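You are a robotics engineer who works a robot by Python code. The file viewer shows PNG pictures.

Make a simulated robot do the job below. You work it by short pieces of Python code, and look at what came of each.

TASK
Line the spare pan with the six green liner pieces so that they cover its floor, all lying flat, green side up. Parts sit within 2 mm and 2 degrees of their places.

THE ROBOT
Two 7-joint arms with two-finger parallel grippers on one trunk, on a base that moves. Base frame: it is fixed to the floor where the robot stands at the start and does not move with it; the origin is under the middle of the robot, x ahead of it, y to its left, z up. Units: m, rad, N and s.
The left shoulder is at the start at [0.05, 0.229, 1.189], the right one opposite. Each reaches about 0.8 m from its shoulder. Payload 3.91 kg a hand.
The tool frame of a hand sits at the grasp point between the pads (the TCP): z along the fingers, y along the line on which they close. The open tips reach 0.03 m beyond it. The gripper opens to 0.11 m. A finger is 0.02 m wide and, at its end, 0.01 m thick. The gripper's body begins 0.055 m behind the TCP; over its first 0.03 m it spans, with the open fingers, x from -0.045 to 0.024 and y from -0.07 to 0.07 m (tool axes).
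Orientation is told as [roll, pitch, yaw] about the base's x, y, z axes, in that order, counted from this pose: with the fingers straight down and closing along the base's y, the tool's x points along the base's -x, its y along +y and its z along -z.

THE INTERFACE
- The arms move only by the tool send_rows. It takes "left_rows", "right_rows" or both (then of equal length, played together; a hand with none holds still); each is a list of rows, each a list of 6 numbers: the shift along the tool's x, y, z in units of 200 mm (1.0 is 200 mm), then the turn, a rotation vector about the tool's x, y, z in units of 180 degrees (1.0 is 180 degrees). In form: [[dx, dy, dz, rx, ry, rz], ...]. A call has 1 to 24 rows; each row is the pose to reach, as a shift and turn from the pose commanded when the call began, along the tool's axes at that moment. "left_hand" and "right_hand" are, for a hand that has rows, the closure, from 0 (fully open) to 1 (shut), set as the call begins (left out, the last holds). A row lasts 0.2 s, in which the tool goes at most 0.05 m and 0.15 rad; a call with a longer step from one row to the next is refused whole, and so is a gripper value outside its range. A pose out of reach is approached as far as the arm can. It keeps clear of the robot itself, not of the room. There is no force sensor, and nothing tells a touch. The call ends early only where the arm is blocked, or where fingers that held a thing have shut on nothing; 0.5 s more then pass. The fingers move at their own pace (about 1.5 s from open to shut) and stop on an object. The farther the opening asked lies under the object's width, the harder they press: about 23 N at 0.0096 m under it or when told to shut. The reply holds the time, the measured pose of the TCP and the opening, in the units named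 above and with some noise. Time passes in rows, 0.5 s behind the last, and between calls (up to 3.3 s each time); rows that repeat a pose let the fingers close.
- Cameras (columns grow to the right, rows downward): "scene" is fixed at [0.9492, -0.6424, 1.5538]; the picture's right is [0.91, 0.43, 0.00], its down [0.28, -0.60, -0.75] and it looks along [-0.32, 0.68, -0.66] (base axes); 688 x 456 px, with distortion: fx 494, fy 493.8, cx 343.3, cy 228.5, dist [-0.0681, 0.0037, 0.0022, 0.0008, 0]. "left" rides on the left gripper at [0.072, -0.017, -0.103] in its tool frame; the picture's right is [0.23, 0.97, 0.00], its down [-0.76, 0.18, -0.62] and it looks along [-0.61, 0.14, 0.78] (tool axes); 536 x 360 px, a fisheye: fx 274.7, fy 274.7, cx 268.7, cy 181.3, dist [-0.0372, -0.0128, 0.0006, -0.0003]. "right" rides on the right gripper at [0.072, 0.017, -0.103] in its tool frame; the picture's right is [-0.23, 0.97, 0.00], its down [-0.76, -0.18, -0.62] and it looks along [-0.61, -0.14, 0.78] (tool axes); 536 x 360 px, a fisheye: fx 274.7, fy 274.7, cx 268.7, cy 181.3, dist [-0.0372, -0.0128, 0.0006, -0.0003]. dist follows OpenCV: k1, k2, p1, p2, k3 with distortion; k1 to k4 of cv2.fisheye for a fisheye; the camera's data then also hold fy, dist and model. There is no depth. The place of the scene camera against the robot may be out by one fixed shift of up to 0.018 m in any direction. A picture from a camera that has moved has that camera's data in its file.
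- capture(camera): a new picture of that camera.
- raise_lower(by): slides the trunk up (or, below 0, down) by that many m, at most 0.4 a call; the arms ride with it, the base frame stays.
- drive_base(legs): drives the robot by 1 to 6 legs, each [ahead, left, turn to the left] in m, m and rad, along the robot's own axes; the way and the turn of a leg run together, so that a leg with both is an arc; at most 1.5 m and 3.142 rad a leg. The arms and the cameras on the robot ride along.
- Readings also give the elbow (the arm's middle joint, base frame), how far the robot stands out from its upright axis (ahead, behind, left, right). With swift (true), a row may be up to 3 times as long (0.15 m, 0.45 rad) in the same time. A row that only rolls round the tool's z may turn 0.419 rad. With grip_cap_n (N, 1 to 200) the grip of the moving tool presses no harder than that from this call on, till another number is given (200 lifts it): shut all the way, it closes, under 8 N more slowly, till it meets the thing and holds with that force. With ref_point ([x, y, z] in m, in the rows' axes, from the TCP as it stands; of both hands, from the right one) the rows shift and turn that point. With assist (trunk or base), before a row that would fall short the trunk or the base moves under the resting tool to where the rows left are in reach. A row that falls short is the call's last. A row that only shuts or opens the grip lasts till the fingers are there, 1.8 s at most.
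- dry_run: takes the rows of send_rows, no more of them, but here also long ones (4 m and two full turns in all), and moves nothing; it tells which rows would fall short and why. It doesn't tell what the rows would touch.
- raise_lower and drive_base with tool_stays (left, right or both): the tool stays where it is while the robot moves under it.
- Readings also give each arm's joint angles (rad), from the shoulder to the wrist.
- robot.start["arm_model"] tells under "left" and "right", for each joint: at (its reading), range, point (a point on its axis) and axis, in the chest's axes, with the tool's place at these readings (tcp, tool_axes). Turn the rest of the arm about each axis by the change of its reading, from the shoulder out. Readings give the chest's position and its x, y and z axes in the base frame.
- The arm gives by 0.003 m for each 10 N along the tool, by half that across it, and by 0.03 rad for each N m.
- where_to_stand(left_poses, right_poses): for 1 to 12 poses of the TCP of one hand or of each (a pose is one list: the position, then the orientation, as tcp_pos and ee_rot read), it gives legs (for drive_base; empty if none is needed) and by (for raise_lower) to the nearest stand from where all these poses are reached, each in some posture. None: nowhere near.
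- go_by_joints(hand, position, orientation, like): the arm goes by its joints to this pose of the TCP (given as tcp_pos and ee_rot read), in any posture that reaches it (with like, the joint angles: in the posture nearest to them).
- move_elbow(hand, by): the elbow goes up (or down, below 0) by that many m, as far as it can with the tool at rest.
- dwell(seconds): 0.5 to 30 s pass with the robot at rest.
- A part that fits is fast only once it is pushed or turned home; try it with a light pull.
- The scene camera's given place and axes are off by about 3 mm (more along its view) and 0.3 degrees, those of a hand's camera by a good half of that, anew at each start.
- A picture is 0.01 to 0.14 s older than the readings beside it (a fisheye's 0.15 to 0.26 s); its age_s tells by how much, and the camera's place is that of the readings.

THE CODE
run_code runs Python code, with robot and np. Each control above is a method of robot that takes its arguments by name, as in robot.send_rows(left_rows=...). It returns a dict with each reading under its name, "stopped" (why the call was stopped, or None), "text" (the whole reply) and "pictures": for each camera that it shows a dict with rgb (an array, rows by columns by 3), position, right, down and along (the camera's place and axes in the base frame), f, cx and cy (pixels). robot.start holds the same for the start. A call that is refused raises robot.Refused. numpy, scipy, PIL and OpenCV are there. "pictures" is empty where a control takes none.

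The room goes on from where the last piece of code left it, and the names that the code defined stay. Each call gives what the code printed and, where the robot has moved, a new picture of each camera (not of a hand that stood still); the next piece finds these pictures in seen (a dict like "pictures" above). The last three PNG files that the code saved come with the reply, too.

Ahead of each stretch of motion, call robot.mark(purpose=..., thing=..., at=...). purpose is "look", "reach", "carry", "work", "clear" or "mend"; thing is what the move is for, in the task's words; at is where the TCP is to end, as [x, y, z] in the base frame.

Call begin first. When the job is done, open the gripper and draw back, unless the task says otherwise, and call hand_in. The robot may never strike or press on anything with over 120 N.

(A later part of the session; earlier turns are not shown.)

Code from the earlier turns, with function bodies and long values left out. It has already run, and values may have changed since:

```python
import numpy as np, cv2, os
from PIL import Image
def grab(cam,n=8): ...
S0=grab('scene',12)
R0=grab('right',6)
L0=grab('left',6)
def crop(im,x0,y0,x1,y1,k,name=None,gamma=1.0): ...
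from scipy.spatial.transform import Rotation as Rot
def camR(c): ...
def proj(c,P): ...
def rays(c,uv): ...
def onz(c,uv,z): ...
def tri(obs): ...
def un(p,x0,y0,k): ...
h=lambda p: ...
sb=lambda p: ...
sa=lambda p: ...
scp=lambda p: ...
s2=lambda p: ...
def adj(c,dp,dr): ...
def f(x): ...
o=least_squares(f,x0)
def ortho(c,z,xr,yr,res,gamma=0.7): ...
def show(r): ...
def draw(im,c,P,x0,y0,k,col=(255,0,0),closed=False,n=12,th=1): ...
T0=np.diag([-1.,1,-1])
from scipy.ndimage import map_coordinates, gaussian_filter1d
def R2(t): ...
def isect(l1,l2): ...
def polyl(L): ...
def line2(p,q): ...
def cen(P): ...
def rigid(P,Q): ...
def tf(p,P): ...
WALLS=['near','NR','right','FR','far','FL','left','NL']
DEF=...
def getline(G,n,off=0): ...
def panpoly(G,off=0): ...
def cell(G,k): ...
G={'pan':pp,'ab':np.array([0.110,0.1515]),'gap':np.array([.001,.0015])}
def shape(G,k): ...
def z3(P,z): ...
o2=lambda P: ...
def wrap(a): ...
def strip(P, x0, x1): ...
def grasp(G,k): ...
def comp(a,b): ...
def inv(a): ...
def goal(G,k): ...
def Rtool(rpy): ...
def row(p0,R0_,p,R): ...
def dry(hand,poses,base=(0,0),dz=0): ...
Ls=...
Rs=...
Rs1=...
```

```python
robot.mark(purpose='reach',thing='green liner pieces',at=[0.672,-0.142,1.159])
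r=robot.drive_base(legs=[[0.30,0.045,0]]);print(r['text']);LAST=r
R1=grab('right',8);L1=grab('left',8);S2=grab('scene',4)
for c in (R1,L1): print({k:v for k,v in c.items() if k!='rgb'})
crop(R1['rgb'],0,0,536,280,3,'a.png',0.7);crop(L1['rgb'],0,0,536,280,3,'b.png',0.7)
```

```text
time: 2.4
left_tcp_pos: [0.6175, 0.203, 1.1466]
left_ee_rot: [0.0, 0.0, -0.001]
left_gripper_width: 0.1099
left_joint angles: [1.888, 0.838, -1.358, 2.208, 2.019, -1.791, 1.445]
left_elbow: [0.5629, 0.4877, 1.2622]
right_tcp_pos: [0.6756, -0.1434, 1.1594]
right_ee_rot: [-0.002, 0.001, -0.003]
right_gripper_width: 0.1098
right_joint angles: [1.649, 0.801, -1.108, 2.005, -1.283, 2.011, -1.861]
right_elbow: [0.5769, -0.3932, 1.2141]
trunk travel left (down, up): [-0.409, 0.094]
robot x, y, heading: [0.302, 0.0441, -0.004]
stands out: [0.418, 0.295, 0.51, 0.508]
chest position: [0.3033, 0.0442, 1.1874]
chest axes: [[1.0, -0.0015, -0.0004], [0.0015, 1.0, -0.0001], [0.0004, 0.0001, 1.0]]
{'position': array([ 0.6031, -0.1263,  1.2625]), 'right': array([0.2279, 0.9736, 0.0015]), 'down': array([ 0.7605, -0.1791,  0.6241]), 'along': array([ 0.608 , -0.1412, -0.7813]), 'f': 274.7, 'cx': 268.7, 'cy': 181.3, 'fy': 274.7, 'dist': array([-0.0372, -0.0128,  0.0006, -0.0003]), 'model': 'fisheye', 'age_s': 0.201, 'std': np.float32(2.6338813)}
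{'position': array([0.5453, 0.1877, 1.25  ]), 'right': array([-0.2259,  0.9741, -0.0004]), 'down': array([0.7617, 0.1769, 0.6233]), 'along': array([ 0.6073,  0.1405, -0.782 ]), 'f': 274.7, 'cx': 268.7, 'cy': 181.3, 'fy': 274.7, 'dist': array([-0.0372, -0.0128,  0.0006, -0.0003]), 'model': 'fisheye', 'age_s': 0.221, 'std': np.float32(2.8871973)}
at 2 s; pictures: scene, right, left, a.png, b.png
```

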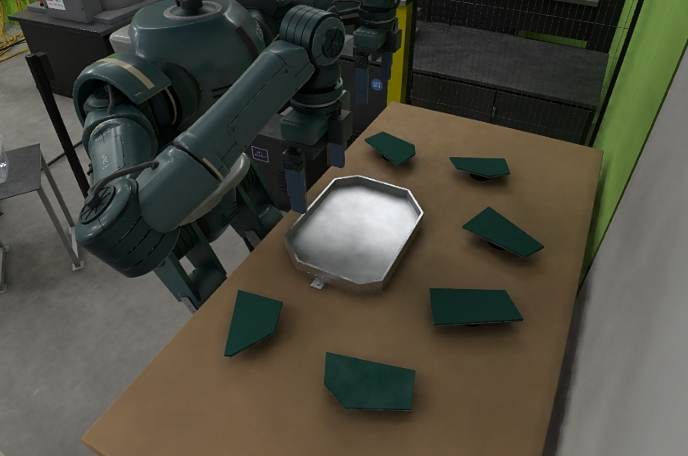

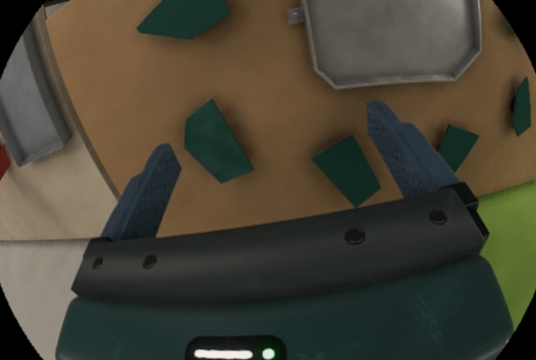

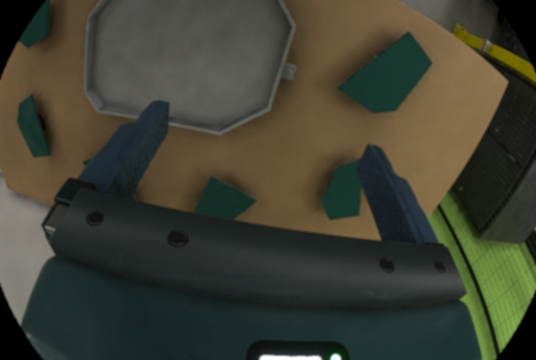

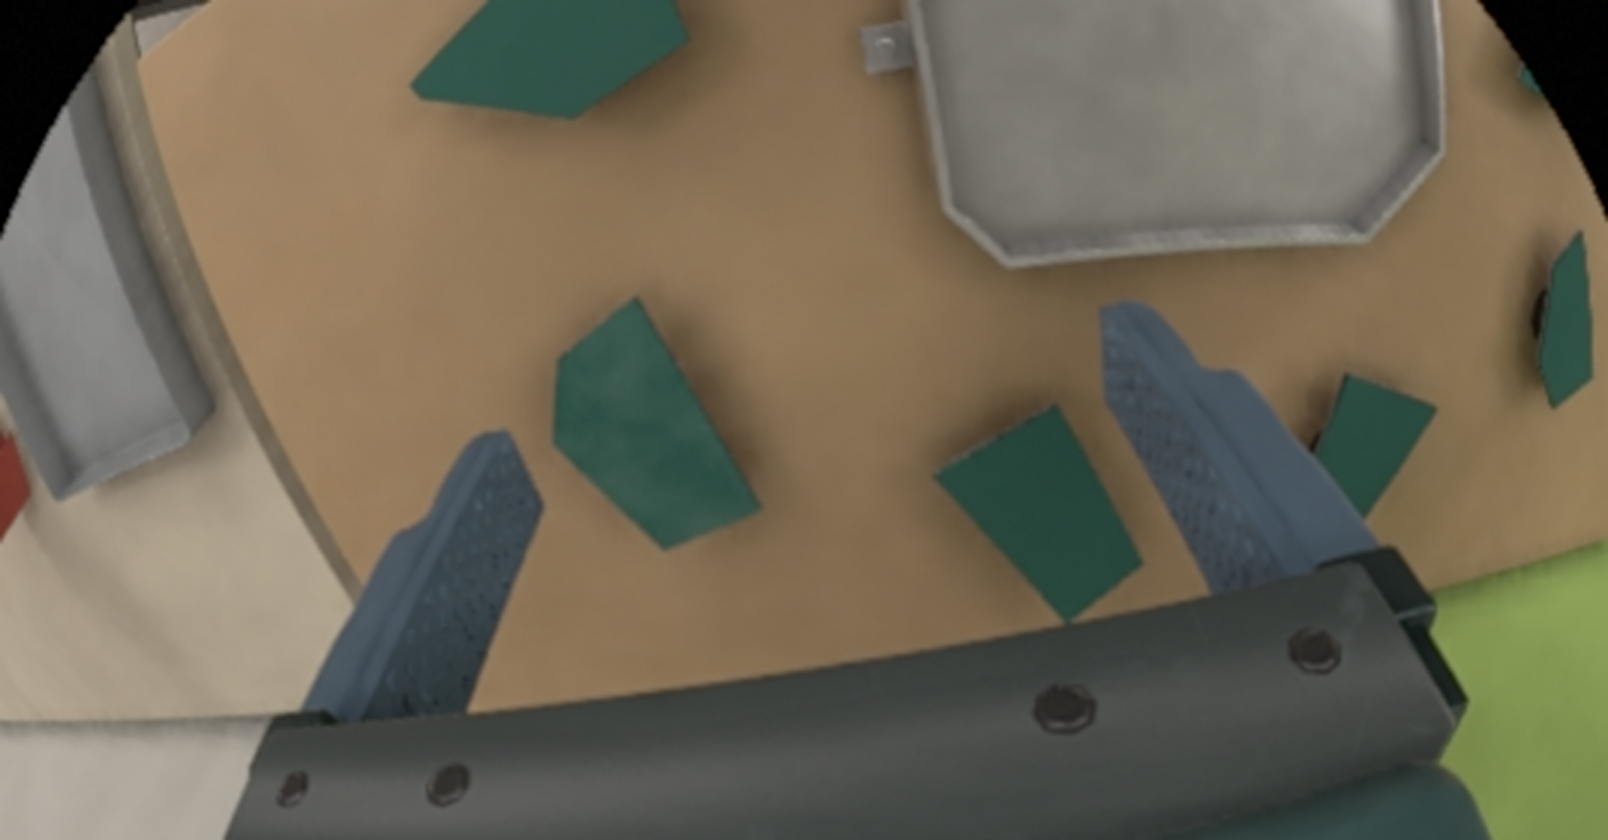

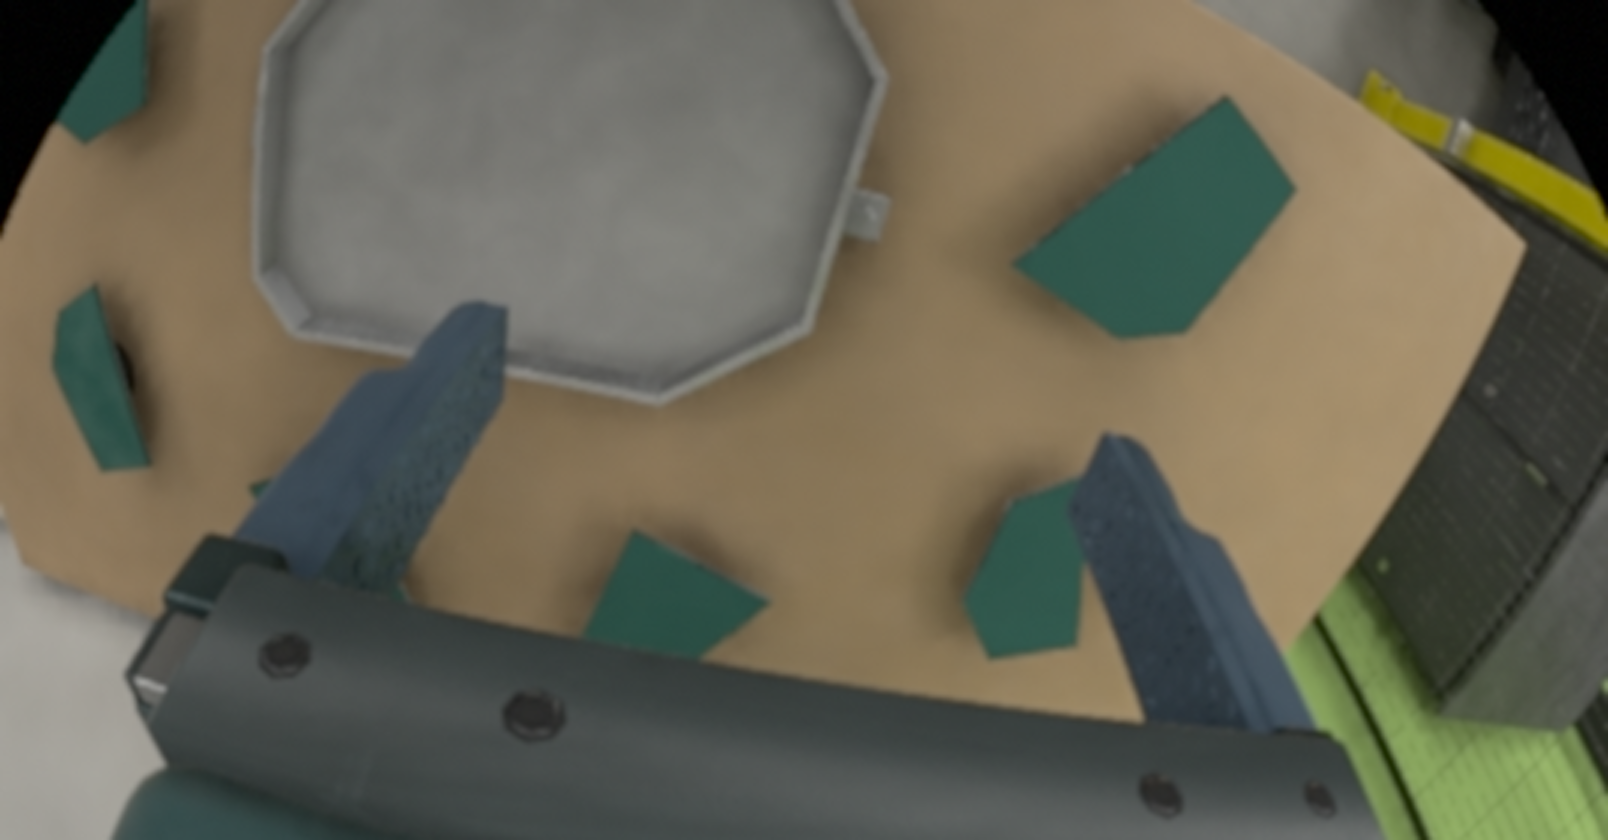

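```python
import copy,time
from scipy.sparse import lil_matrix
PAIRS={'left':[],'right':[]}
def tcp(r,hand): return np.array(r[hand+'_tcp_pos'],float),Rtool(r[hand+'_ee_rot'])
def Hgiven(hand):
    return np.mean([p for p,R in PAIRS[hand]],0),Rot.from_matrix([R for p,R in PAIRS[hand]]).mean().as_matrix()
V={}
STATE={k:('p'+k,'zs') for k in DEF}
def addview(name,cam,c,r=None,state=None):
    v={'cam':cam,'c':c,'state':dict(state or STATE),'obs':[]}
    if cam!='scene':
        p,R=tcp(r,cam);v['read']=(p,R);v['w']=r[cam+'_gripper_width']
        PAIRS[cam].append((R.T@(c['position']-p),R.T@camR(c)));G['v'+name]=np.zeros(6)
    V[name]=v;settools();return v
HG={}
def settools():
    for hd in PAIRS:
        if PAIRS[hd]:HG[hd]=Hgiven(hd)
    for v in V.values():
        if v['cam']=='scene':continue
        hp,hR=HG[v['cam']];R=Rot.from_matrix([v['read'][1],camR(v['c'])@hR.T]).mean().as_matrix()
        v['T']=((v['read'][0]+v['c']['position']-R@hp)/2,R)
def rv(x): return cv2.Rodrigues(np.array(x,float))[0]
def toolof(G,n):
    v=V[n];d=G['v'+n];return v['T'][0]+d[:3],rv(d[3:])@v['T'][1]
def campose(G,n):
    v=V[n];d=G['c'+v['cam']]
    if v['cam']=='scene': return v['c']['position']+d[:3],rv(d[3:])@SR
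    p,R=toolof(G,n);hp,hR=HG[v['cam']];return p+R@(hp+d[:3]),R@rv(d[3:])@hR
SR=camR(S0)
def camof(n):
    q=dict(V[n]['c']);p,R=campose(G,n);q['position']=p;q['right'],q['down'],q['along']=R.T;return q
def poly3(G,key,cache=None):
    if cache is not None and key in cache:return cache[key]
    if key[0]=='rimo':P=z3(tf(G['pan'],panpoly(G,G['wt'][0])),G['zr'])
    elif key[0]=='rimi':P=z3(tf(G['pan'],panpoly(G)),G['zr'])
    elif key[0]=='floor':P=z3(tf(G['pan'],panpoly(G)),G['zf'])
    else:
        k,pn,zn=key;p=G[pn]
        if len(p)==3:P=z3(tf(p,shape(G,k)),G[zn])
        else:
            Q=shape(G,k)@R2(p[2]).T;P=z3(Q,0)@rv([p[4],p[5],0]).T+[p[0],p[1],p[3]]
    if cache is not None:cache[key]=P
    return P
def gmask(n):
    v=V[n];c=camof(n);H,W=c['rgb'].shape[:2];m=np.ones((H,W),np.uint8)
    if v['cam']!='scene':
        p,R=toolof(G,n);w=v['w']/2
        for sg in(1,-1):
            for (z0,z1,t,xw) in ((-0.06,0.031,.012,.011),(-0.06,0.004,.019,.013)):
                B=np.array([[x,sg*y,z] for x in(-xw,xw) for y in(w,w+t) for z in np.linspace(z0,z1,5)])@R.T+p
                cv2.fillConvexPoly(m,cv2.convexHull(proj(c,B).round().astype(np.int32)),0)
        body=np.array([[50,360],[68,285],[88,234],[160,234],[270,220],[400,194],[466,178],[492,235],[520,330],[520,360]])
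        if v['cam']=='left':body=body*[-1,1]+[537,-2]
        cv2.fillPoly(m,[body.astype(np.int32)],0)
        Y,X=np.mgrid[:H,:W];m[np.hypot(X-c['cx'],Y-c['cy'])>278]=0
    for pl in v.get('hide',[]): cv2.fillPoly(m,[np.array(pl,np.int32)],0)
    m[:2]=0;m[-2:]=0;m[:,:2]=0;m[:,-2:]=0
    return m
def occl(n,X,key):
    # points hidden by the pan's wall or by another piece above them
    c=campose(G,n)[0];hid=np.zeros(len(X),bool)
    def inside(P,Q,mg):
        E=np.roll(P,-1,0)-P;N=np.c_[E[:,1],-E[:,0]]/np.linalg.norm(E[:,:2],axis=1)[:,None]
        return ((Q[:,None,:2]-P[None,:,:2])*N).sum(2).max(1)<mg
    at=lambda z:X+(c-X)*((z-X[:,2])/(c[2]-X[:,2]))[:,None]
    ri=poly3(G,('rimi',))
    if X[:,2].mean()<G['zr'][0]-.002 and inside(ri,X,.003).all(): hid|=~inside(ri,at(G['zr'][0]),-0.0015)
    for k,st in V[n]['state'].items():
        if st is None or k==key[0]:continue
        P=poly3(G,(k,)+st)
        if P[:,2].mean()>X[:,2].mean()+.003:
            hid|=inside(P,at(P[:,2].mean()),.002)|inside(P,at(P[:,2].mean()-G['th'][0]),.002)
    return hid
def measure(n,rng=3.0,pan=True,only=None):
    v=V[n];c=camof(n);m=gmask(n);im=c['rgb'];obs=[];Rc=camR(c)
    keys=[(k,)+st for k,st in v['state'].items() if st is not None and (only is None or k in only)]+([('rimo',),('rimi',)] if pan else [])
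    ss=np.arange(-rng-3,rng+3.01,.25)
    for key in keys:
        P=poly3(G,key)
        for i in range(len(P)):
            if (key[0],i) in v.get('skip',()):continue
            a,b=P[i].copy(),P[(i+1)%len(P)].copy();e=b-a;L=np.linalg.norm(e);nn=np.array([e[1],-e[0],0])/L
            near=(c['position']-a)@nn>0
            if len(key)==1 and near:continue
            dz=0.5 if near else 0
            a[2]-=dz*G['th'][0];b[2]-=dz*G['th'][0]
            if min(((a-c['position'])@Rc)[2],((b-c['position'])@Rc)[2])<-0.1:continue
            Lp=np.linalg.norm(np.diff(proj(c,np.linspace(a,b,8)),axis=0),axis=1).sum()
            if Lp<9:continue
            t=np.linspace(3/Lp,1-3/Lp,int(max(3,Lp/1.5)));X=a+t[:,None]*e
            uv=proj(c,X);tg=proj(c,X+e*1e-3)-uv;tg/=np.linalg.norm(tg,axis=1)[:,None]
            nr=np.c_[tg[:,1],-tg[:,0]];sc=((proj(c,X+nn*1e-3)-uv)*nr).sum(1);nr*=np.sign(sc)[:,None]
            ok=~occl(n,X,key)
            for o in(-3,0,3):
                q=uv+nr*o;ok&=map_coordinates(m,[q[:,1],q[:,0]],order=0,cval=0)>0
            if ok.sum()<4:continue
            uv=uv[ok];nr=nr[ok];q=uv[:,None]+nr[:,None]*ss[None,:,None]
            pr=np.stack([map_coordinates(im[...,j],[q[...,1],q[...,0]],order=1,mode='nearest') for j in range(3)],-1)
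            lum=pr@[.3,.59,.11]
            if key[0]=='rimo':sig=-(pr[...,2]+lum)/2
            elif key[0]=='rimi':sig=-lum
            else:sig=(pr[...,0]+lum)/2
            g=gaussian_filter1d(gaussian_filter1d(sig,2.0,axis=1,order=1),0.8,axis=0)*4
            gi=np.where(np.abs(ss)<=rng,g,-1e9);j=gi.argmax(1);I=np.arange(len(j))
            g0,g1,g2=g[I,j-1],g[I,j],g[I,j+1]
            # centroid of the gradient peak
            wv=np.clip(g-0.4*g1[:,None],0,None)*(np.abs(ss[None]-ss[j][:,None])<=2);s=(wv*ss).sum(1)/np.maximum(wv.sum(1),1e-9)
            good=(g1>2.5)&(g1>=g0)&(g1>=g2)
            if len(key)>1:
                ins=pr[I,np.clip(j-11,0,None)];good&=(ins[:,1]>ins[:,0]*1.25)&(ins[:,1]>ins[:,2]*1.0)
            if good.sum()<4:continue
            pt=(uv+nr*s[:,None])[good];d=rays(c,pt)@Rc
            nb=int(np.clip(len(d)//6,2,8));D=np.array([x.mean(0) for x in np.array_split(d,nb)]);D/=np.linalg.norm(D,axis=1)[:,None]
            sg=0.15 if (len(key)>1 and not near) else 0.35
            obs.append(dict(key=key,i=i,dz=dz,D=D,sg=sg,pt=pt))
    v['obs']=obs
def vres(G,n,cache,detail=False):
    v=V[n];p,R=campose(G,n);out=[]
    for o in v['obs']:
        P=poly3(G,o['key'],cache);off=p+[0,0,o['dz']*G['th'][0]];a=P[o['i']]-off;b=P[(o['i']+1)%len(P)]-off
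        N=np.array([a[1]*b[2]-a[2]*b[1],a[2]*b[0]-a[0]*b[2],a[0]*b[1]-a[1]*b[0]]);N/=np.sqrt(N@N)
        bi=G['b'+v['cam']];bb=(bi[0] if not o['dz'] else bi[1]) if len(o['key'])>1 else (bi[2] if o['key'][0]=='rimo' else -bi[2])
        r=o['D']@(R.T@N)*v['c']['f']-bb
        out.append((o['key'][0],o['i'],o['dz'],r) if detail else r/o['sg'])
    return out if detail else (np.concatenate(out) if out else np.zeros(0))
PRI={'cscene':(np.zeros(6),np.r_[[.01]*3,[.004]*3]),'cleft':(np.zeros(6),np.r_[[.002]*3,[.003]*3]),'cright':(np.zeros(6),np.r_[[.002]*3,[.003]*3]),'th':(np.array([.006]),np.array([.001]))}
for cm in('scene','left','right'): G['c'+cm]=np.zeros(6);G['b'+cm]=np.zeros(3);PRI['b'+cm]=(np.zeros(3),np.full(3,.15))
G['cscene']=o.x[:6].copy() if hasattr(o,'x') else np.zeros(6);G['th']=np.array([.006])
SHAPE=['ab','gap','NR','FR','FL','NL','M','Fc','EC','Bc','AD']
def solve(views=None,free=None,it=4,verbose=True):
    global COV
    views=views or list(V)
    dep={n:set(SHAPE+['th','c'+V[n]['cam'],'b'+V[n]['cam'],'v'+n]+[x for o in V[n]['obs'] for x in (o['key'][1:] if len(o['key'])>1 else ('pan','zr','wt','zf'))]) for n in views}
    if free is None: free=[k for k in G if any(k in d for d in dep.values()) and k!='zf']
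    idx={};N=0
    for k in free: idx[k]=slice(N,N+len(G[k]));N+=len(G[k])
    for _ in range(it):
        cache={};r0={n:vres(G,n,cache) for n in views};J={n:np.zeros((len(r0[n]),N)) for n in views}
        for k in free:
            for j in range(len(G[k])):
                G[k][j]+=1e-6;ca=cache if k[0] in 'cvb' else {}
                for n in views:
                    if k in dep[n]:J[n][:,idx[k].start+j]=(vres(G,n,ca)-r0[n])/1e-6
                G[k][j]-=1e-6
        r=np.concatenate([r0[n] for n in views]);Jm=np.vstack([J[n] for n in views]);w=1/(1+(r/2)**2)
        A=Jm.T@(Jm*w[:,None]);b=-Jm.T@(r*w)
        for k in free:
            if k in PRI:mu,sg=PRI[k]
            elif k[0]=='v':mu,sg=np.zeros(6),np.r_[[.0004]*3,[.001]*3]
            else:mu,sg=G[k],np.full(len(G[k]),0.05)
            A[idx[k],idx[k]]+=np.diag(1/sg**2);b[idx[k]]+=(mu-G[k])/sg**2
        dx=np.linalg.solve(A,b)
        for k in free:G[k]=G[k]+dx[idx[k]]
    sd=np.sqrt(np.diag(np.linalg.inv(A)));COV={k:sd[idx[k]] for k in free}
    if verbose:print('rms',{n:(round(float(np.median(np.abs(r0[n]))*1.48),2),len(r0[n])) for n in views if len(r0[n])})
def rep(keys):
    for k in keys:print(k,(G[k]*1000).round(2),'+-',(COV.get(k,np.zeros(1))*1000).round(2))
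def overlay(n,name,box=None,k=3,gamma=0.7,goals=False,pts=True):
    c=camof(n);H,W=c['rgb'].shape[:2];x0,y0,x1,y1=box or (0,0,W,min(H,260) if V[n]['cam']!='scene' else H)
    im=crop(c['rgb'],x0,y0,x1,y1,k,None,gamma).copy()
    for key in [(q,)+st for q,st in V[n]['state'].items() if st]+[('rimo',),('rimi',),('floor',)]:
        P=poly3(G,key)
        if ((P-c['position'])@c['along']).max()>0:draw(im,c,P,x0,y0,k,(255,0,0) if key[0]!='floor' else (0,0,255),True)
    if pts:
      for o in V[n]['obs']:
        for p in o['pt'][::2]:cv2.circle(im,tuple(int(round(t)) for t in (p-[x0,y0]+.5)*k-.5),1,(255,255,0),-1)
    Image.fromarray(im).save(name)
addview('S0','scene',S0);addview('R0','right',R0,robot.start);addview('L0','left',L0,robot.start);addview('R1','right',R1,LAST);addview('L1','left',L1,LAST)
t0=time.time()
for rg in(4,2,1.5):
    for n in V:measure(n,rg if n!='S0' else 1.5)
    solve()
print(time.time()-t0)
rep(['cscene','cleft','cright','bscene','bleft','bright','pan','ab','gap','zs','zr','wt','th']+['p'+k for k in DEF]+['v'+n for n in V if n!='S0'])
overlay('R1','a.png');overlay('L1','b.png');overlay('S0','c.png',(200,110,560,430),4)
```

```text
rms {'S0': (0.43, 133), 'R0': (0.52, 47), 'L0': (0.18, 16), 'R1': (0.46, 103), 'L1': (0.35, 116)}
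rms {'S0': (0.29, 148), 'R0': (0.56, 49), 'L0': (0.23, 16), 'R1': (0.48, 114), 'L1': (0.34, 129)}
rms {'S0': (0.3, 148), 'R0': (0.51, 48), 'L0': (0.28, 16), 'R1': (0.47, 114), 'L1': (0.34, 129)}
1.9503142833709717
cscene [  7.4  -10.3    6.    -3.63   7.12   0.91] +- [2.03 2.04 1.84 0.85 0.81 1.42]
cleft [ 0.28  0.36  0.16 -0.12  1.57 -0.89] +- [1.46 1.52 1.45 1.04 1.7  1.48]
cright [ 0.01  0.05  0.09  1.75  0.69 -2.41] +- [1.46 1.51 1.45 1.02 1.21 1.46]
bscene [66.61 -3.05  0.94] +- [81.   92.12 70.89]
bleft [-225.24  113.43    4.16] +- [89.27 97.69 93.34]
bright [-150.8    70.82    0.9 ] +- [86.62 86.8  81.71]
pan [639.2   71.6  -31.17] +- [1.51 1.47 1.87]
ab [115.79 156.43] +- [0.34 0.42]
gap [5.42 1.23] +- [0.44 0.45]
zs [879.86] +- [1.64]
zr [882.52] +- [1.65]
wt [0.01] +- [0.31]
th [4.98] +- [0.56]
pA [  580.1   -237.81 -1252.3 ] +- [1.58 1.52 4.08]
pB [ 809.64 -264.65 1977.06] +- [1.68 1.6  3.47]
pC [  916.49   -48.32 -2470.84] +- [1.73 1.59 3.74]
pD [ 925.14  172.17 2764.57] +- [1.81 1.65 4.19]
pE [829.21 396.98 670.91] +- [1.71 2.   6.48]
pF [ 597.97  383.47 1275.75] +- [1.6  1.72 3.27]
vR0 [ 0.19  0.16 -0.17 -0.21 -0.74  0.46] +- [0.38 0.36 0.35 0.78 0.87 0.78]
vL0 [-0.15  0.08 -0.16  0.39  0.53 -0.04] +- [0.38 0.36 0.36 0.83 0.91 0.88]
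vR1 [-0.19 -0.16  0.16  0.01  0.82 -0.2 ] +- [0.38 0.35 0.34 0.79 0.87 0.79]
vL1 [ 0.14 -0.06  0.15 -0.39 -0.37  0.13] +- [0.38 0.36 0.35 0.81 0.9  0.87]
at 2 s; pictures: a.png, b.png, c.png
```

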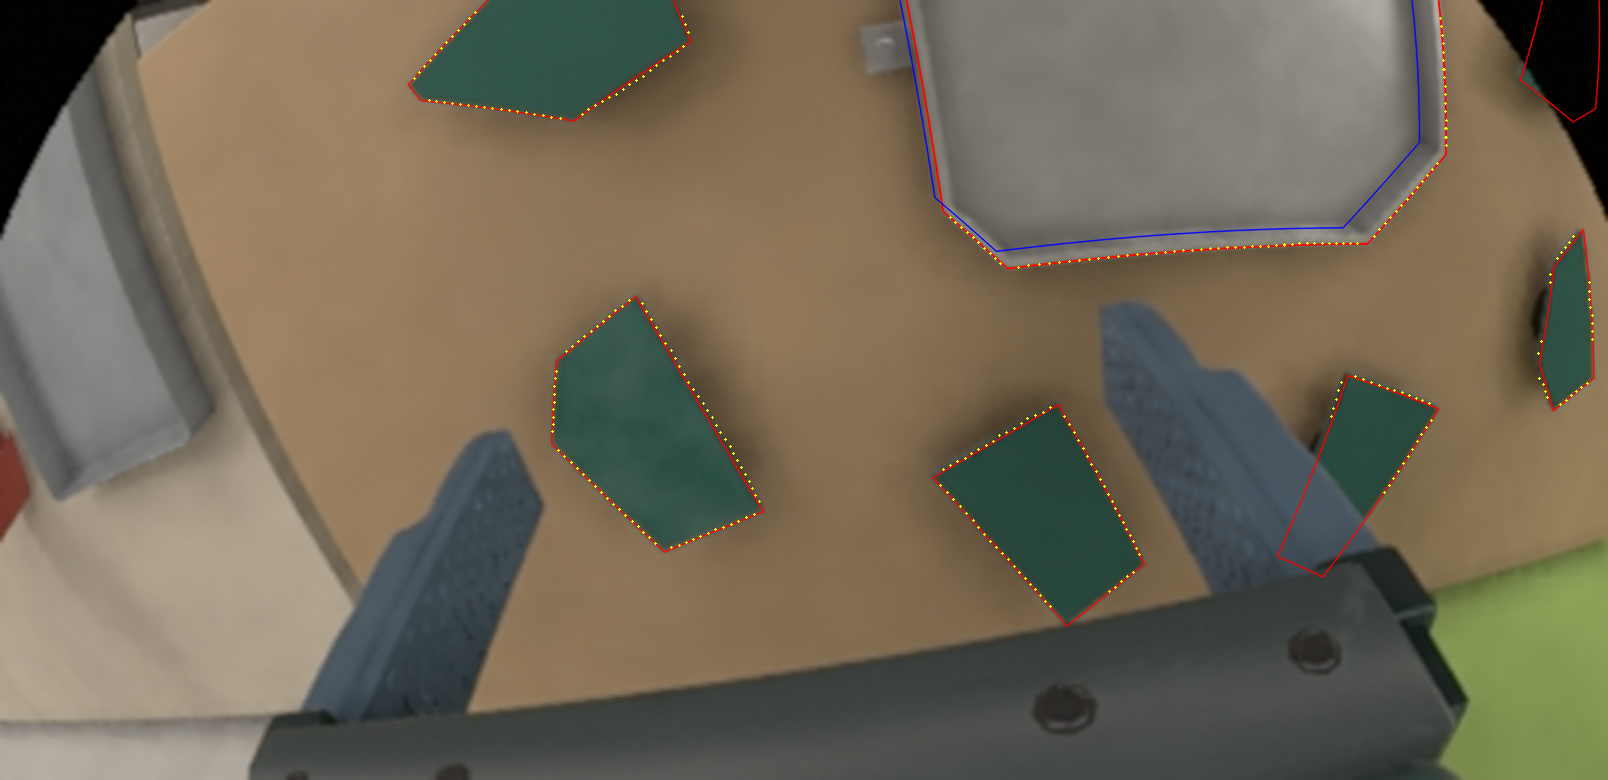

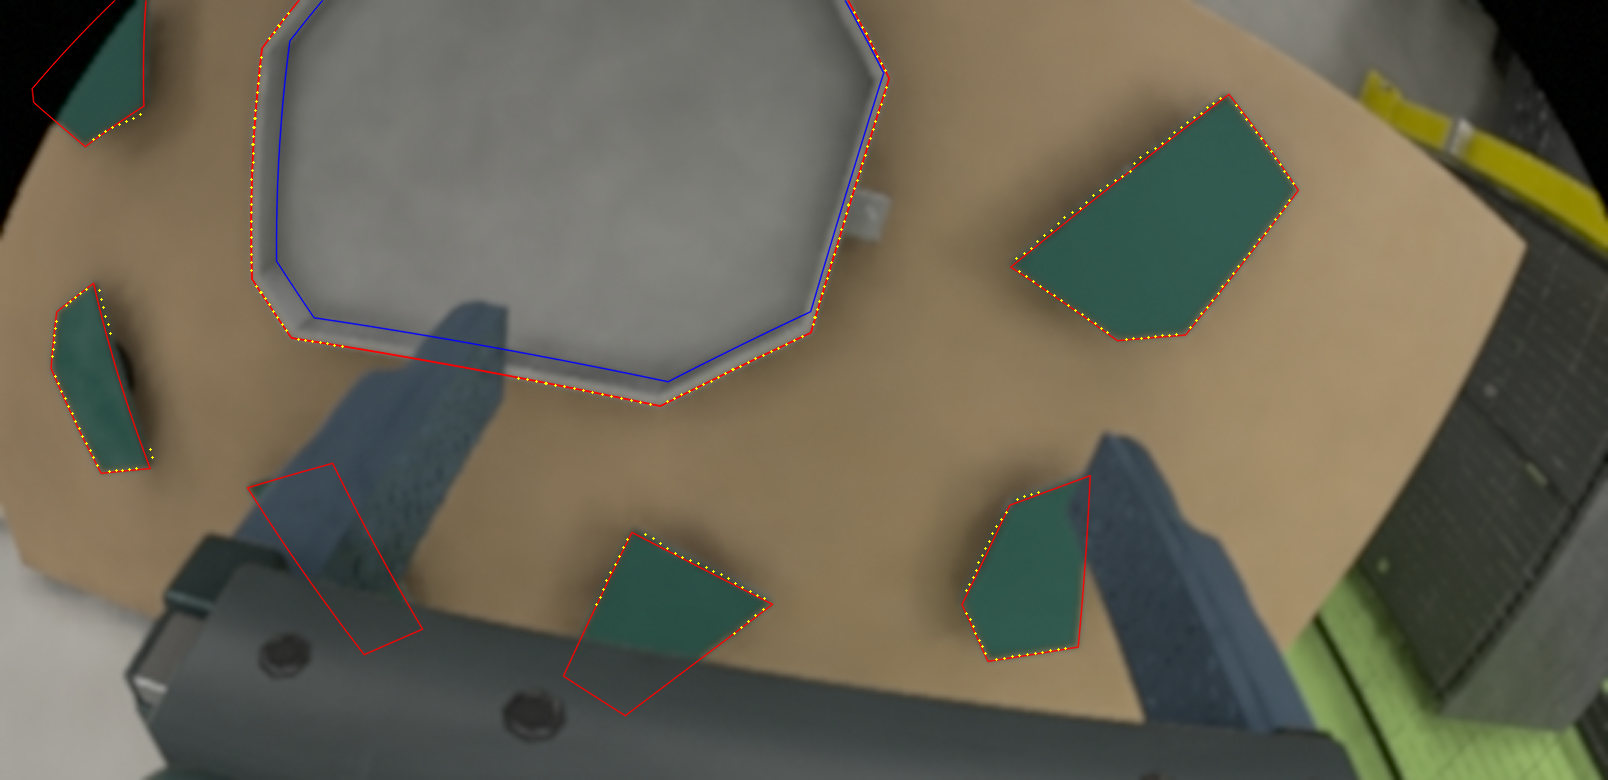

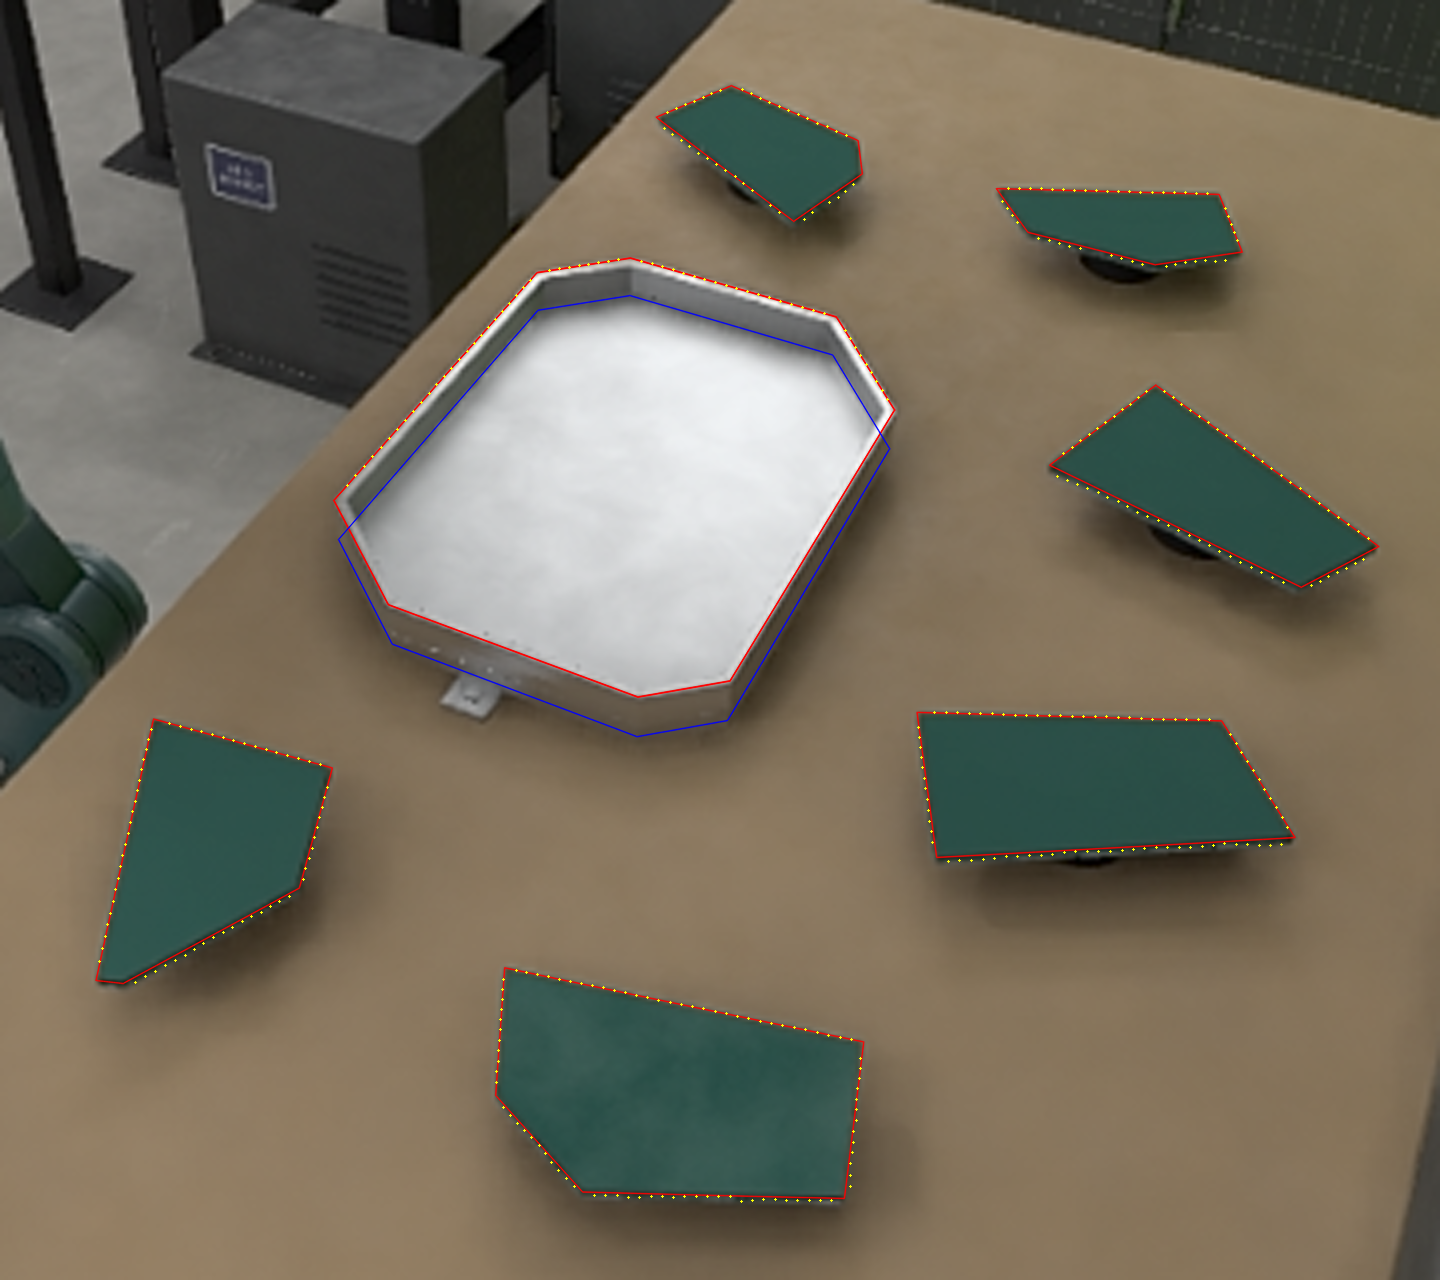

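```python
import inspect
def measure(n,rng=3.0,pan=True,only=None):
    v=V[n];c=camof(n);m=gmask(n);im=c['rgb'];obs=[];Rc=camR(c)
    keys=[(k,)+st for k,st in v['state'].items() if st is not None and (only is None or k in only)]+([('rimo',),('rimi',)] if pan else [])
    ss=np.arange(-rng-3,rng+3.01,.25)
    for key in keys:
        P=poly3(G,key)
        for i in range(len(P)):
            if (key[0],i) in v.get('skip',()) or key[0] in v.get('skip',()):continue
            a,b=P[i].copy(),P[(i+1)%len(P)].copy();e=b-a;L=np.linalg.norm(e);nn=np.array([e[1],-e[0],0])/L
            near=(c['position']-a)@nn>0
            if len(key)==1 and near:continue
            dz=0.5 if near else 0
            a[2]-=dz*G['th'][0];b[2]-=dz*G['th'][0]
            if min(((a-c['position'])@Rc)[2],((b-c['position'])@Rc)[2])<-0.1:continue
            Lp=np.linalg.norm(np.diff(proj(c,np.linspace(a,b,8)),axis=0),axis=1).sum()
            if Lp<9:continue
            t=np.linspace(3/Lp,1-3/Lp,int(max(3,Lp/1.5)));X=a+t[:,None]*e
            uv=proj(c,X);tg=proj(c,X+e*1e-3)-uv;tg/=np.linalg.norm(tg,axis=1)[:,None]
            nr=np.c_[tg[:,1],-tg[:,0]];sc=((proj(c,X+nn*1e-3)-uv)*nr).sum(1);nr*=np.sign(sc)[:,None]
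            ok=~occl(n,X,key)&((X-c['position'])@Rc[:,2]>0.01)&(np.abs(sc)>0.12)
            for o in(-3,0,3):
                q=uv+nr*o;ok&=map_coordinates(m,[q[:,1],q[:,0]],order=0,cval=0)>0
            if ok.sum()<4:continue
            uv=uv[ok];nr=nr[ok];q=uv[:,None]+nr[:,None]*ss[None,:,None]
            pr=np.stack([map_coordinates(im[...,j],[q[...,1],q[...,0]],order=1,mode='nearest') for j in range(3)],-1)
            lum=pr@[.3,.59,.11]
            if key[0]=='rimo':sig=-(pr[...,2]+lum)/2
            elif key[0]=='rimi':sig=lum
            else:sig=(pr[...,0]+lum)/2
            g=gaussian_filter1d(gaussian_filter1d(sig,2.0,axis=1,order=1),0.8,axis=0)*4
            gi=np.where(np.abs(ss)<=rng,g,-1e9);j=gi.argmax(1);I=np.arange(len(j))
            g0,g1,g2=g[I,j-1],g[I,j],g[I,j+1]
            wv=np.clip(g-0.4*g1[:,None],0,None)*(np.abs(ss[None]-ss[j][:,None])<=2);s=(wv*ss).sum(1)/np.maximum(wv.sum(1),1e-9)
            good=(g1>2.5)&(g1>=g0)&(g1>=g2)
            if len(key)>1:
                ins=pr[I,np.clip(j-11,0,None)];good&=(ins[:,1]>ins[:,0]*1.25)&(ins[:,1]>ins[:,2]*1.0)
                out=pr[I,np.clip(j+11,0,len(ss)-1)];good&=out[:,1]<out[:,0]*1.25
            if good.sum()<4:continue
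            pt=(uv+nr*s[:,None])[good];d=rays(c,pt)@Rc
            nb=int(np.clip(len(d)//6,2,8));D=np.array([x.mean(0) for x in np.array_split(d,nb)]);D/=np.linalg.norm(D,axis=1)[:,None]
            sg=0.15 if (len(key)>1 and not near) else 0.35
            obs.append(dict(key=key,i=i,dz=dz,D=D,sg=sg,pt=pt))
    v['obs']=obs
G['ab']-=.004;G['gap'][0]-=.004;G['wt'][0]=.004
for n in('NR','FR','FL','NL'):G[n][1]-=.004
for rg in(1.5,1.5):
    for n in V:measure(n,rg)
    solve()
rep(['cscene','cleft','cright','bscene','bleft','bright','pan','ab','gap','zs','zr','wt','th'])
# table height from its edges and corners
for n,uv in (('R0',h((333,420))),('S0',s2((163,880)))):pass
print(tri([(camof('S0'),s2((163,880))),(camof('R0'),h((333,420)))]))
print(tri([(camof('S0'),s2((783,204))),(camof('L0'),h((1381,587))),(camof('L1'),h((1527,243)))]))
G['zf'][0]=G['zr'][0]-.033
overlay('R1','a.png',(280,0,500,110),7,pts=False);overlay('L1','b.png',(70,0,310,150),6,pts=False);overlay('S0','c.png',(270,160,440,305),7,pts=False)
```

```text
rms {'S0': (0.45, 148), 'R0': (0.51, 50), 'L0': (0.15, 16), 'R1': (0.48, 113), 'L1': (0.49, 128)}
rms {'S0': (0.44, 147), 'R0': (0.49, 50), 'L0': (0.15, 16), 'R1': (0.46, 113), 'L1': (0.5, 129)}
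cscene [  7.31 -10.54   5.22  -3.03   6.92   0.93] +- [2.03 2.03 1.84 0.85 0.81 1.42]
cleft [ 0.21  0.58  0.01 -0.05  1.91 -1.02] +- [1.46 1.52 1.45 1.04 1.71 1.48]
cright [ 0.07 -0.16  0.2   1.51  0.42 -2.9 ] +- [1.46 1.51 1.45 1.02 1.21 1.46]
bscene [ 27.07  22.33 138.14] +- [81.2  92.27 72.01]
bleft [-199.81   96.52  243.06] +- [89.68 97.98 94.94]
bright [-125.93   56.22  198.64] +- [86.32 86.83 81.04]
pan [639.17  71.79 -30.44] +- [1.51 1.47 1.9 ]
ab [110.84 151.39] +- [0.34 0.41]
gap [0.59 0.97] +- [0.44 0.45]
zs [879.66] +- [1.64]
zr [881.31] +- [1.65]
wt [5.16] +- [0.32]
th [5.] +- [0.56]
(array([ 0.4517, -0.5244,  0.8457]), [np.float64(0.00045133472072804453), np.float64(0.0004513347207278825)])
(array([0.4865, 0.6819, 0.8471]), [np.float64(0.0029365400030161326), np.float64(0.001863457830979656), np.float64(0.0025992747027300295)])
at 2 s; pictures: a.png, b.png, c.png
```

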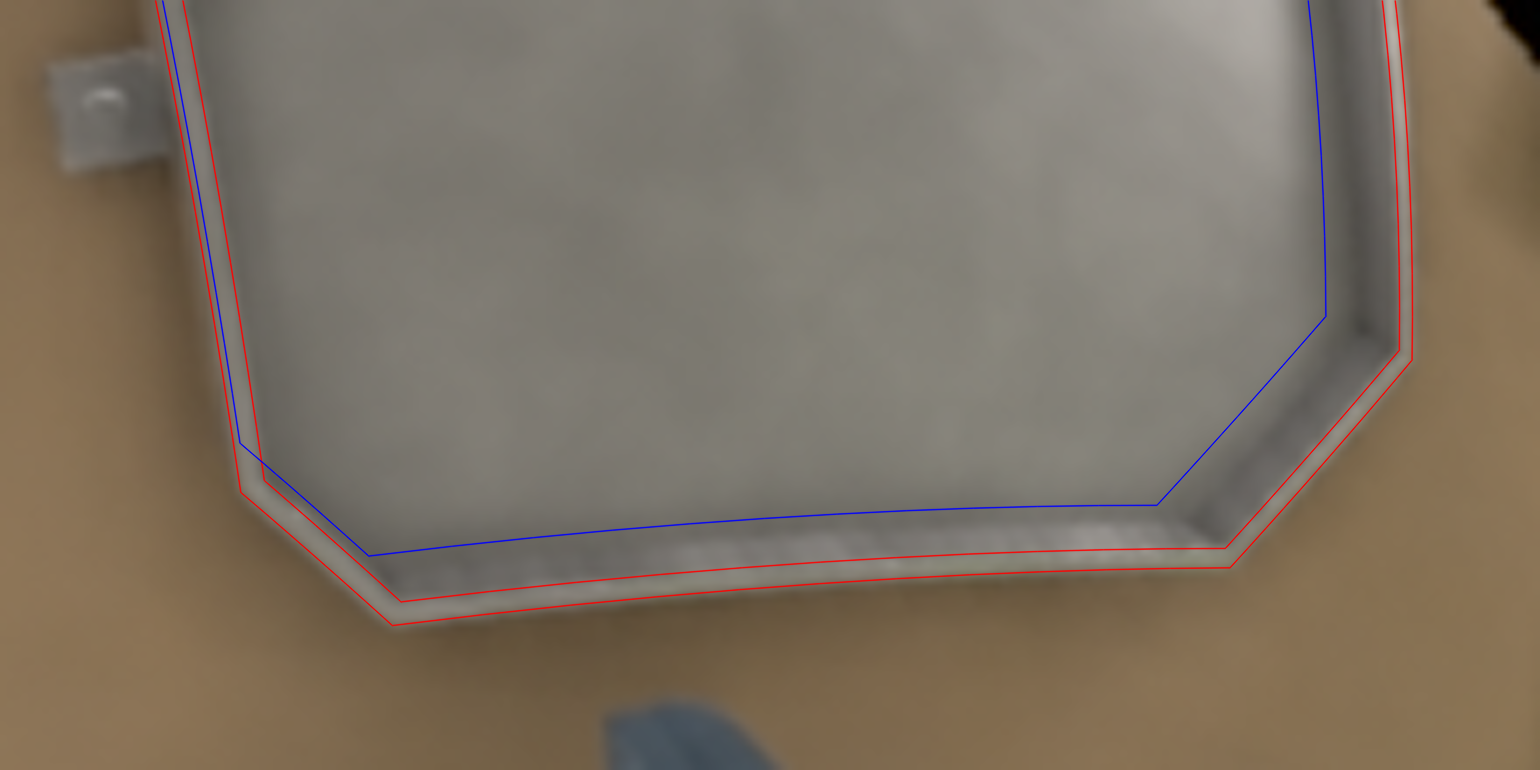

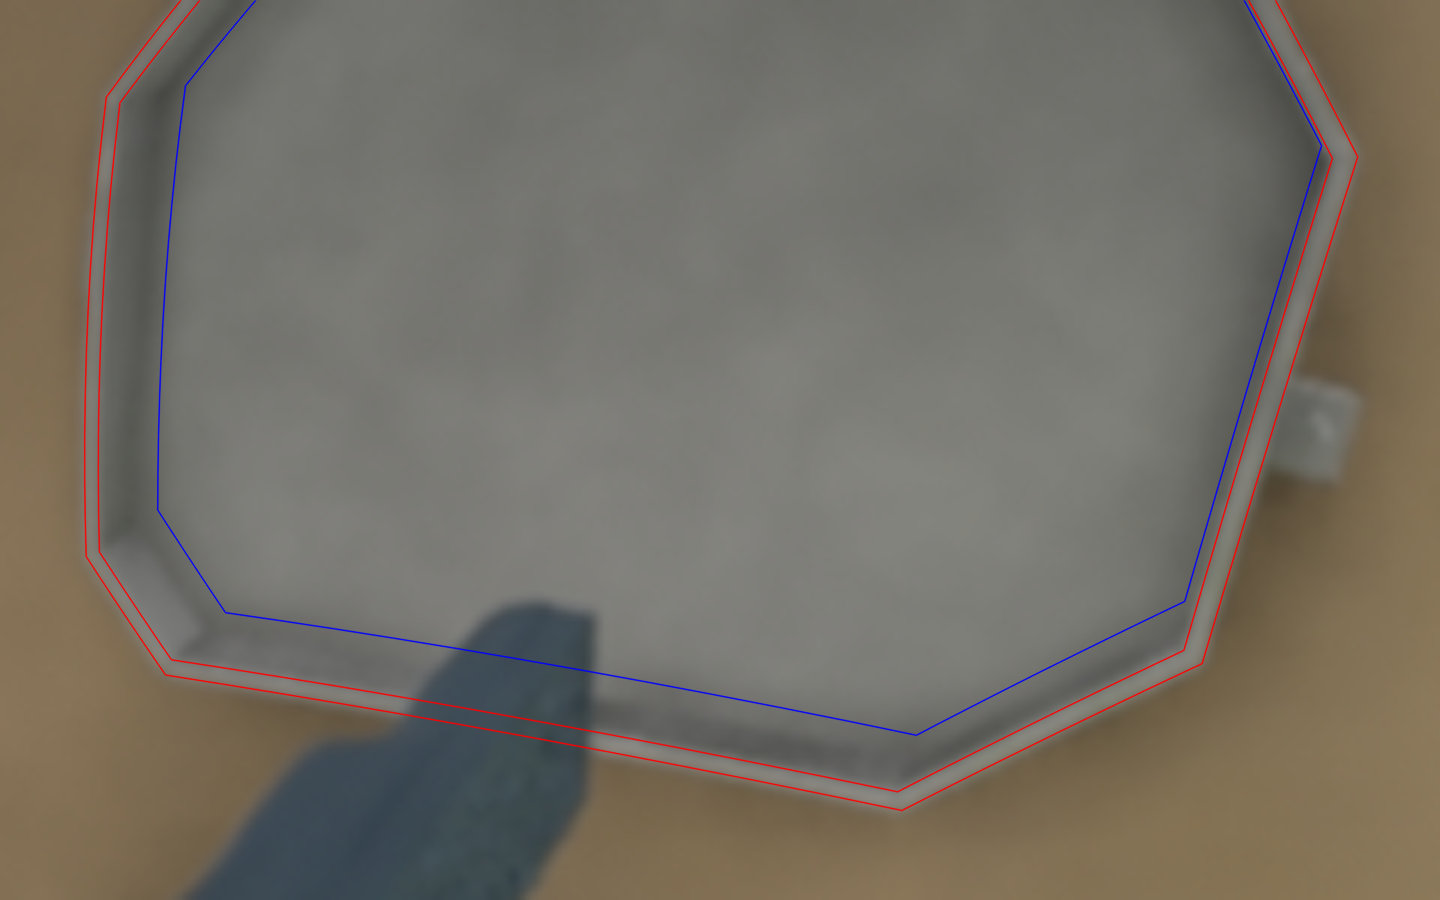

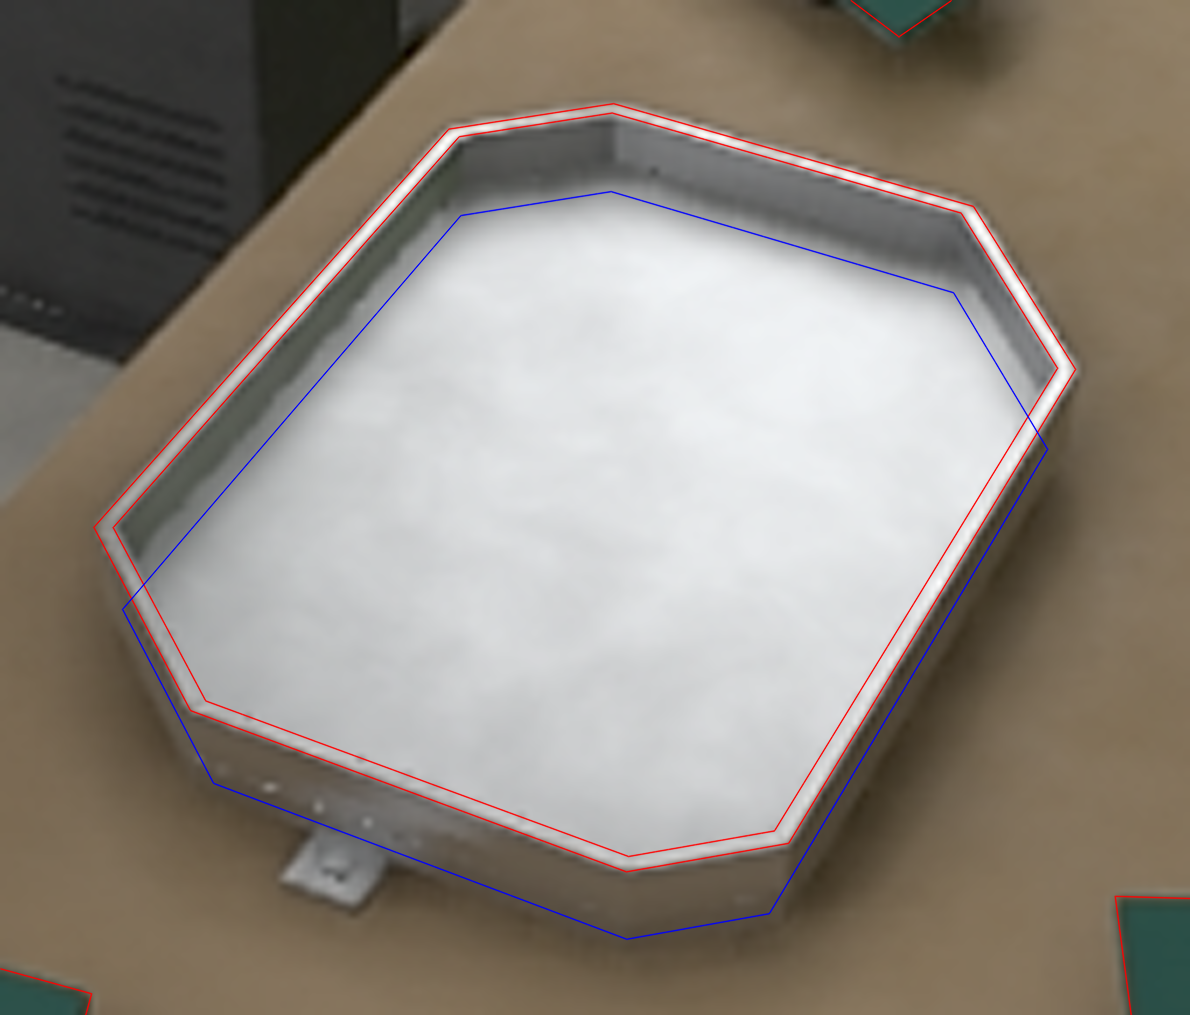

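```python
def walls(items,name):
    rows=[];P=poly3(G,('rimi',))
    for n,w in items:
        i=WALLS.index(w);c=camof(n);t=np.linspace(0,1,300);d=np.arange(-.005,.040,.0001)
        X=P[i]+t[None,:,None]*(P[(i+1)%8]-P[i])-d[:,None,None]*np.array([0,0,1.])
        uv=proj(c,X.reshape(-1,3)).astype(np.float32)
        o=cv2.remap(c['rgb'].astype(np.float32),uv[:,0].reshape(len(d),-1),uv[:,1].reshape(len(d),-1),cv2.INTER_CUBIC)
        lo,hi=np.percentile(o[60:350],[1,99]);o=(np.clip((o-lo)/(hi-lo),0,1)**.8*255).astype(np.uint8).copy()
        for mm in range(0,40,5):cv2.line(o,(0,50+mm*10),(20,50+mm*10),(255,0,0));cv2.line(o,(140,50+mm*10),(160,50+mm*10),(255,0,0));cv2.putText(o,str(mm),(22,55+mm*10),0,.45,(255,0,0))
        cv2.putText(o,n+w,(100,20),0,.6,(255,0,0));rows.append(o)
    while len(rows)%4:rows.append(rows[0]*0)
    Image.fromarray(np.vstack([np.hstack(rows[i:i+4]) for i in range(0,len(rows),4)])).save(name)
walls([('S0','near'),('S0','NL'),('S0','left'),('S0','FL'),('R1','far'),('R0','left'),('L1','FR'),('R1','FL')],'a.png')
```

```text
at 2 s; pictures: a.png
```

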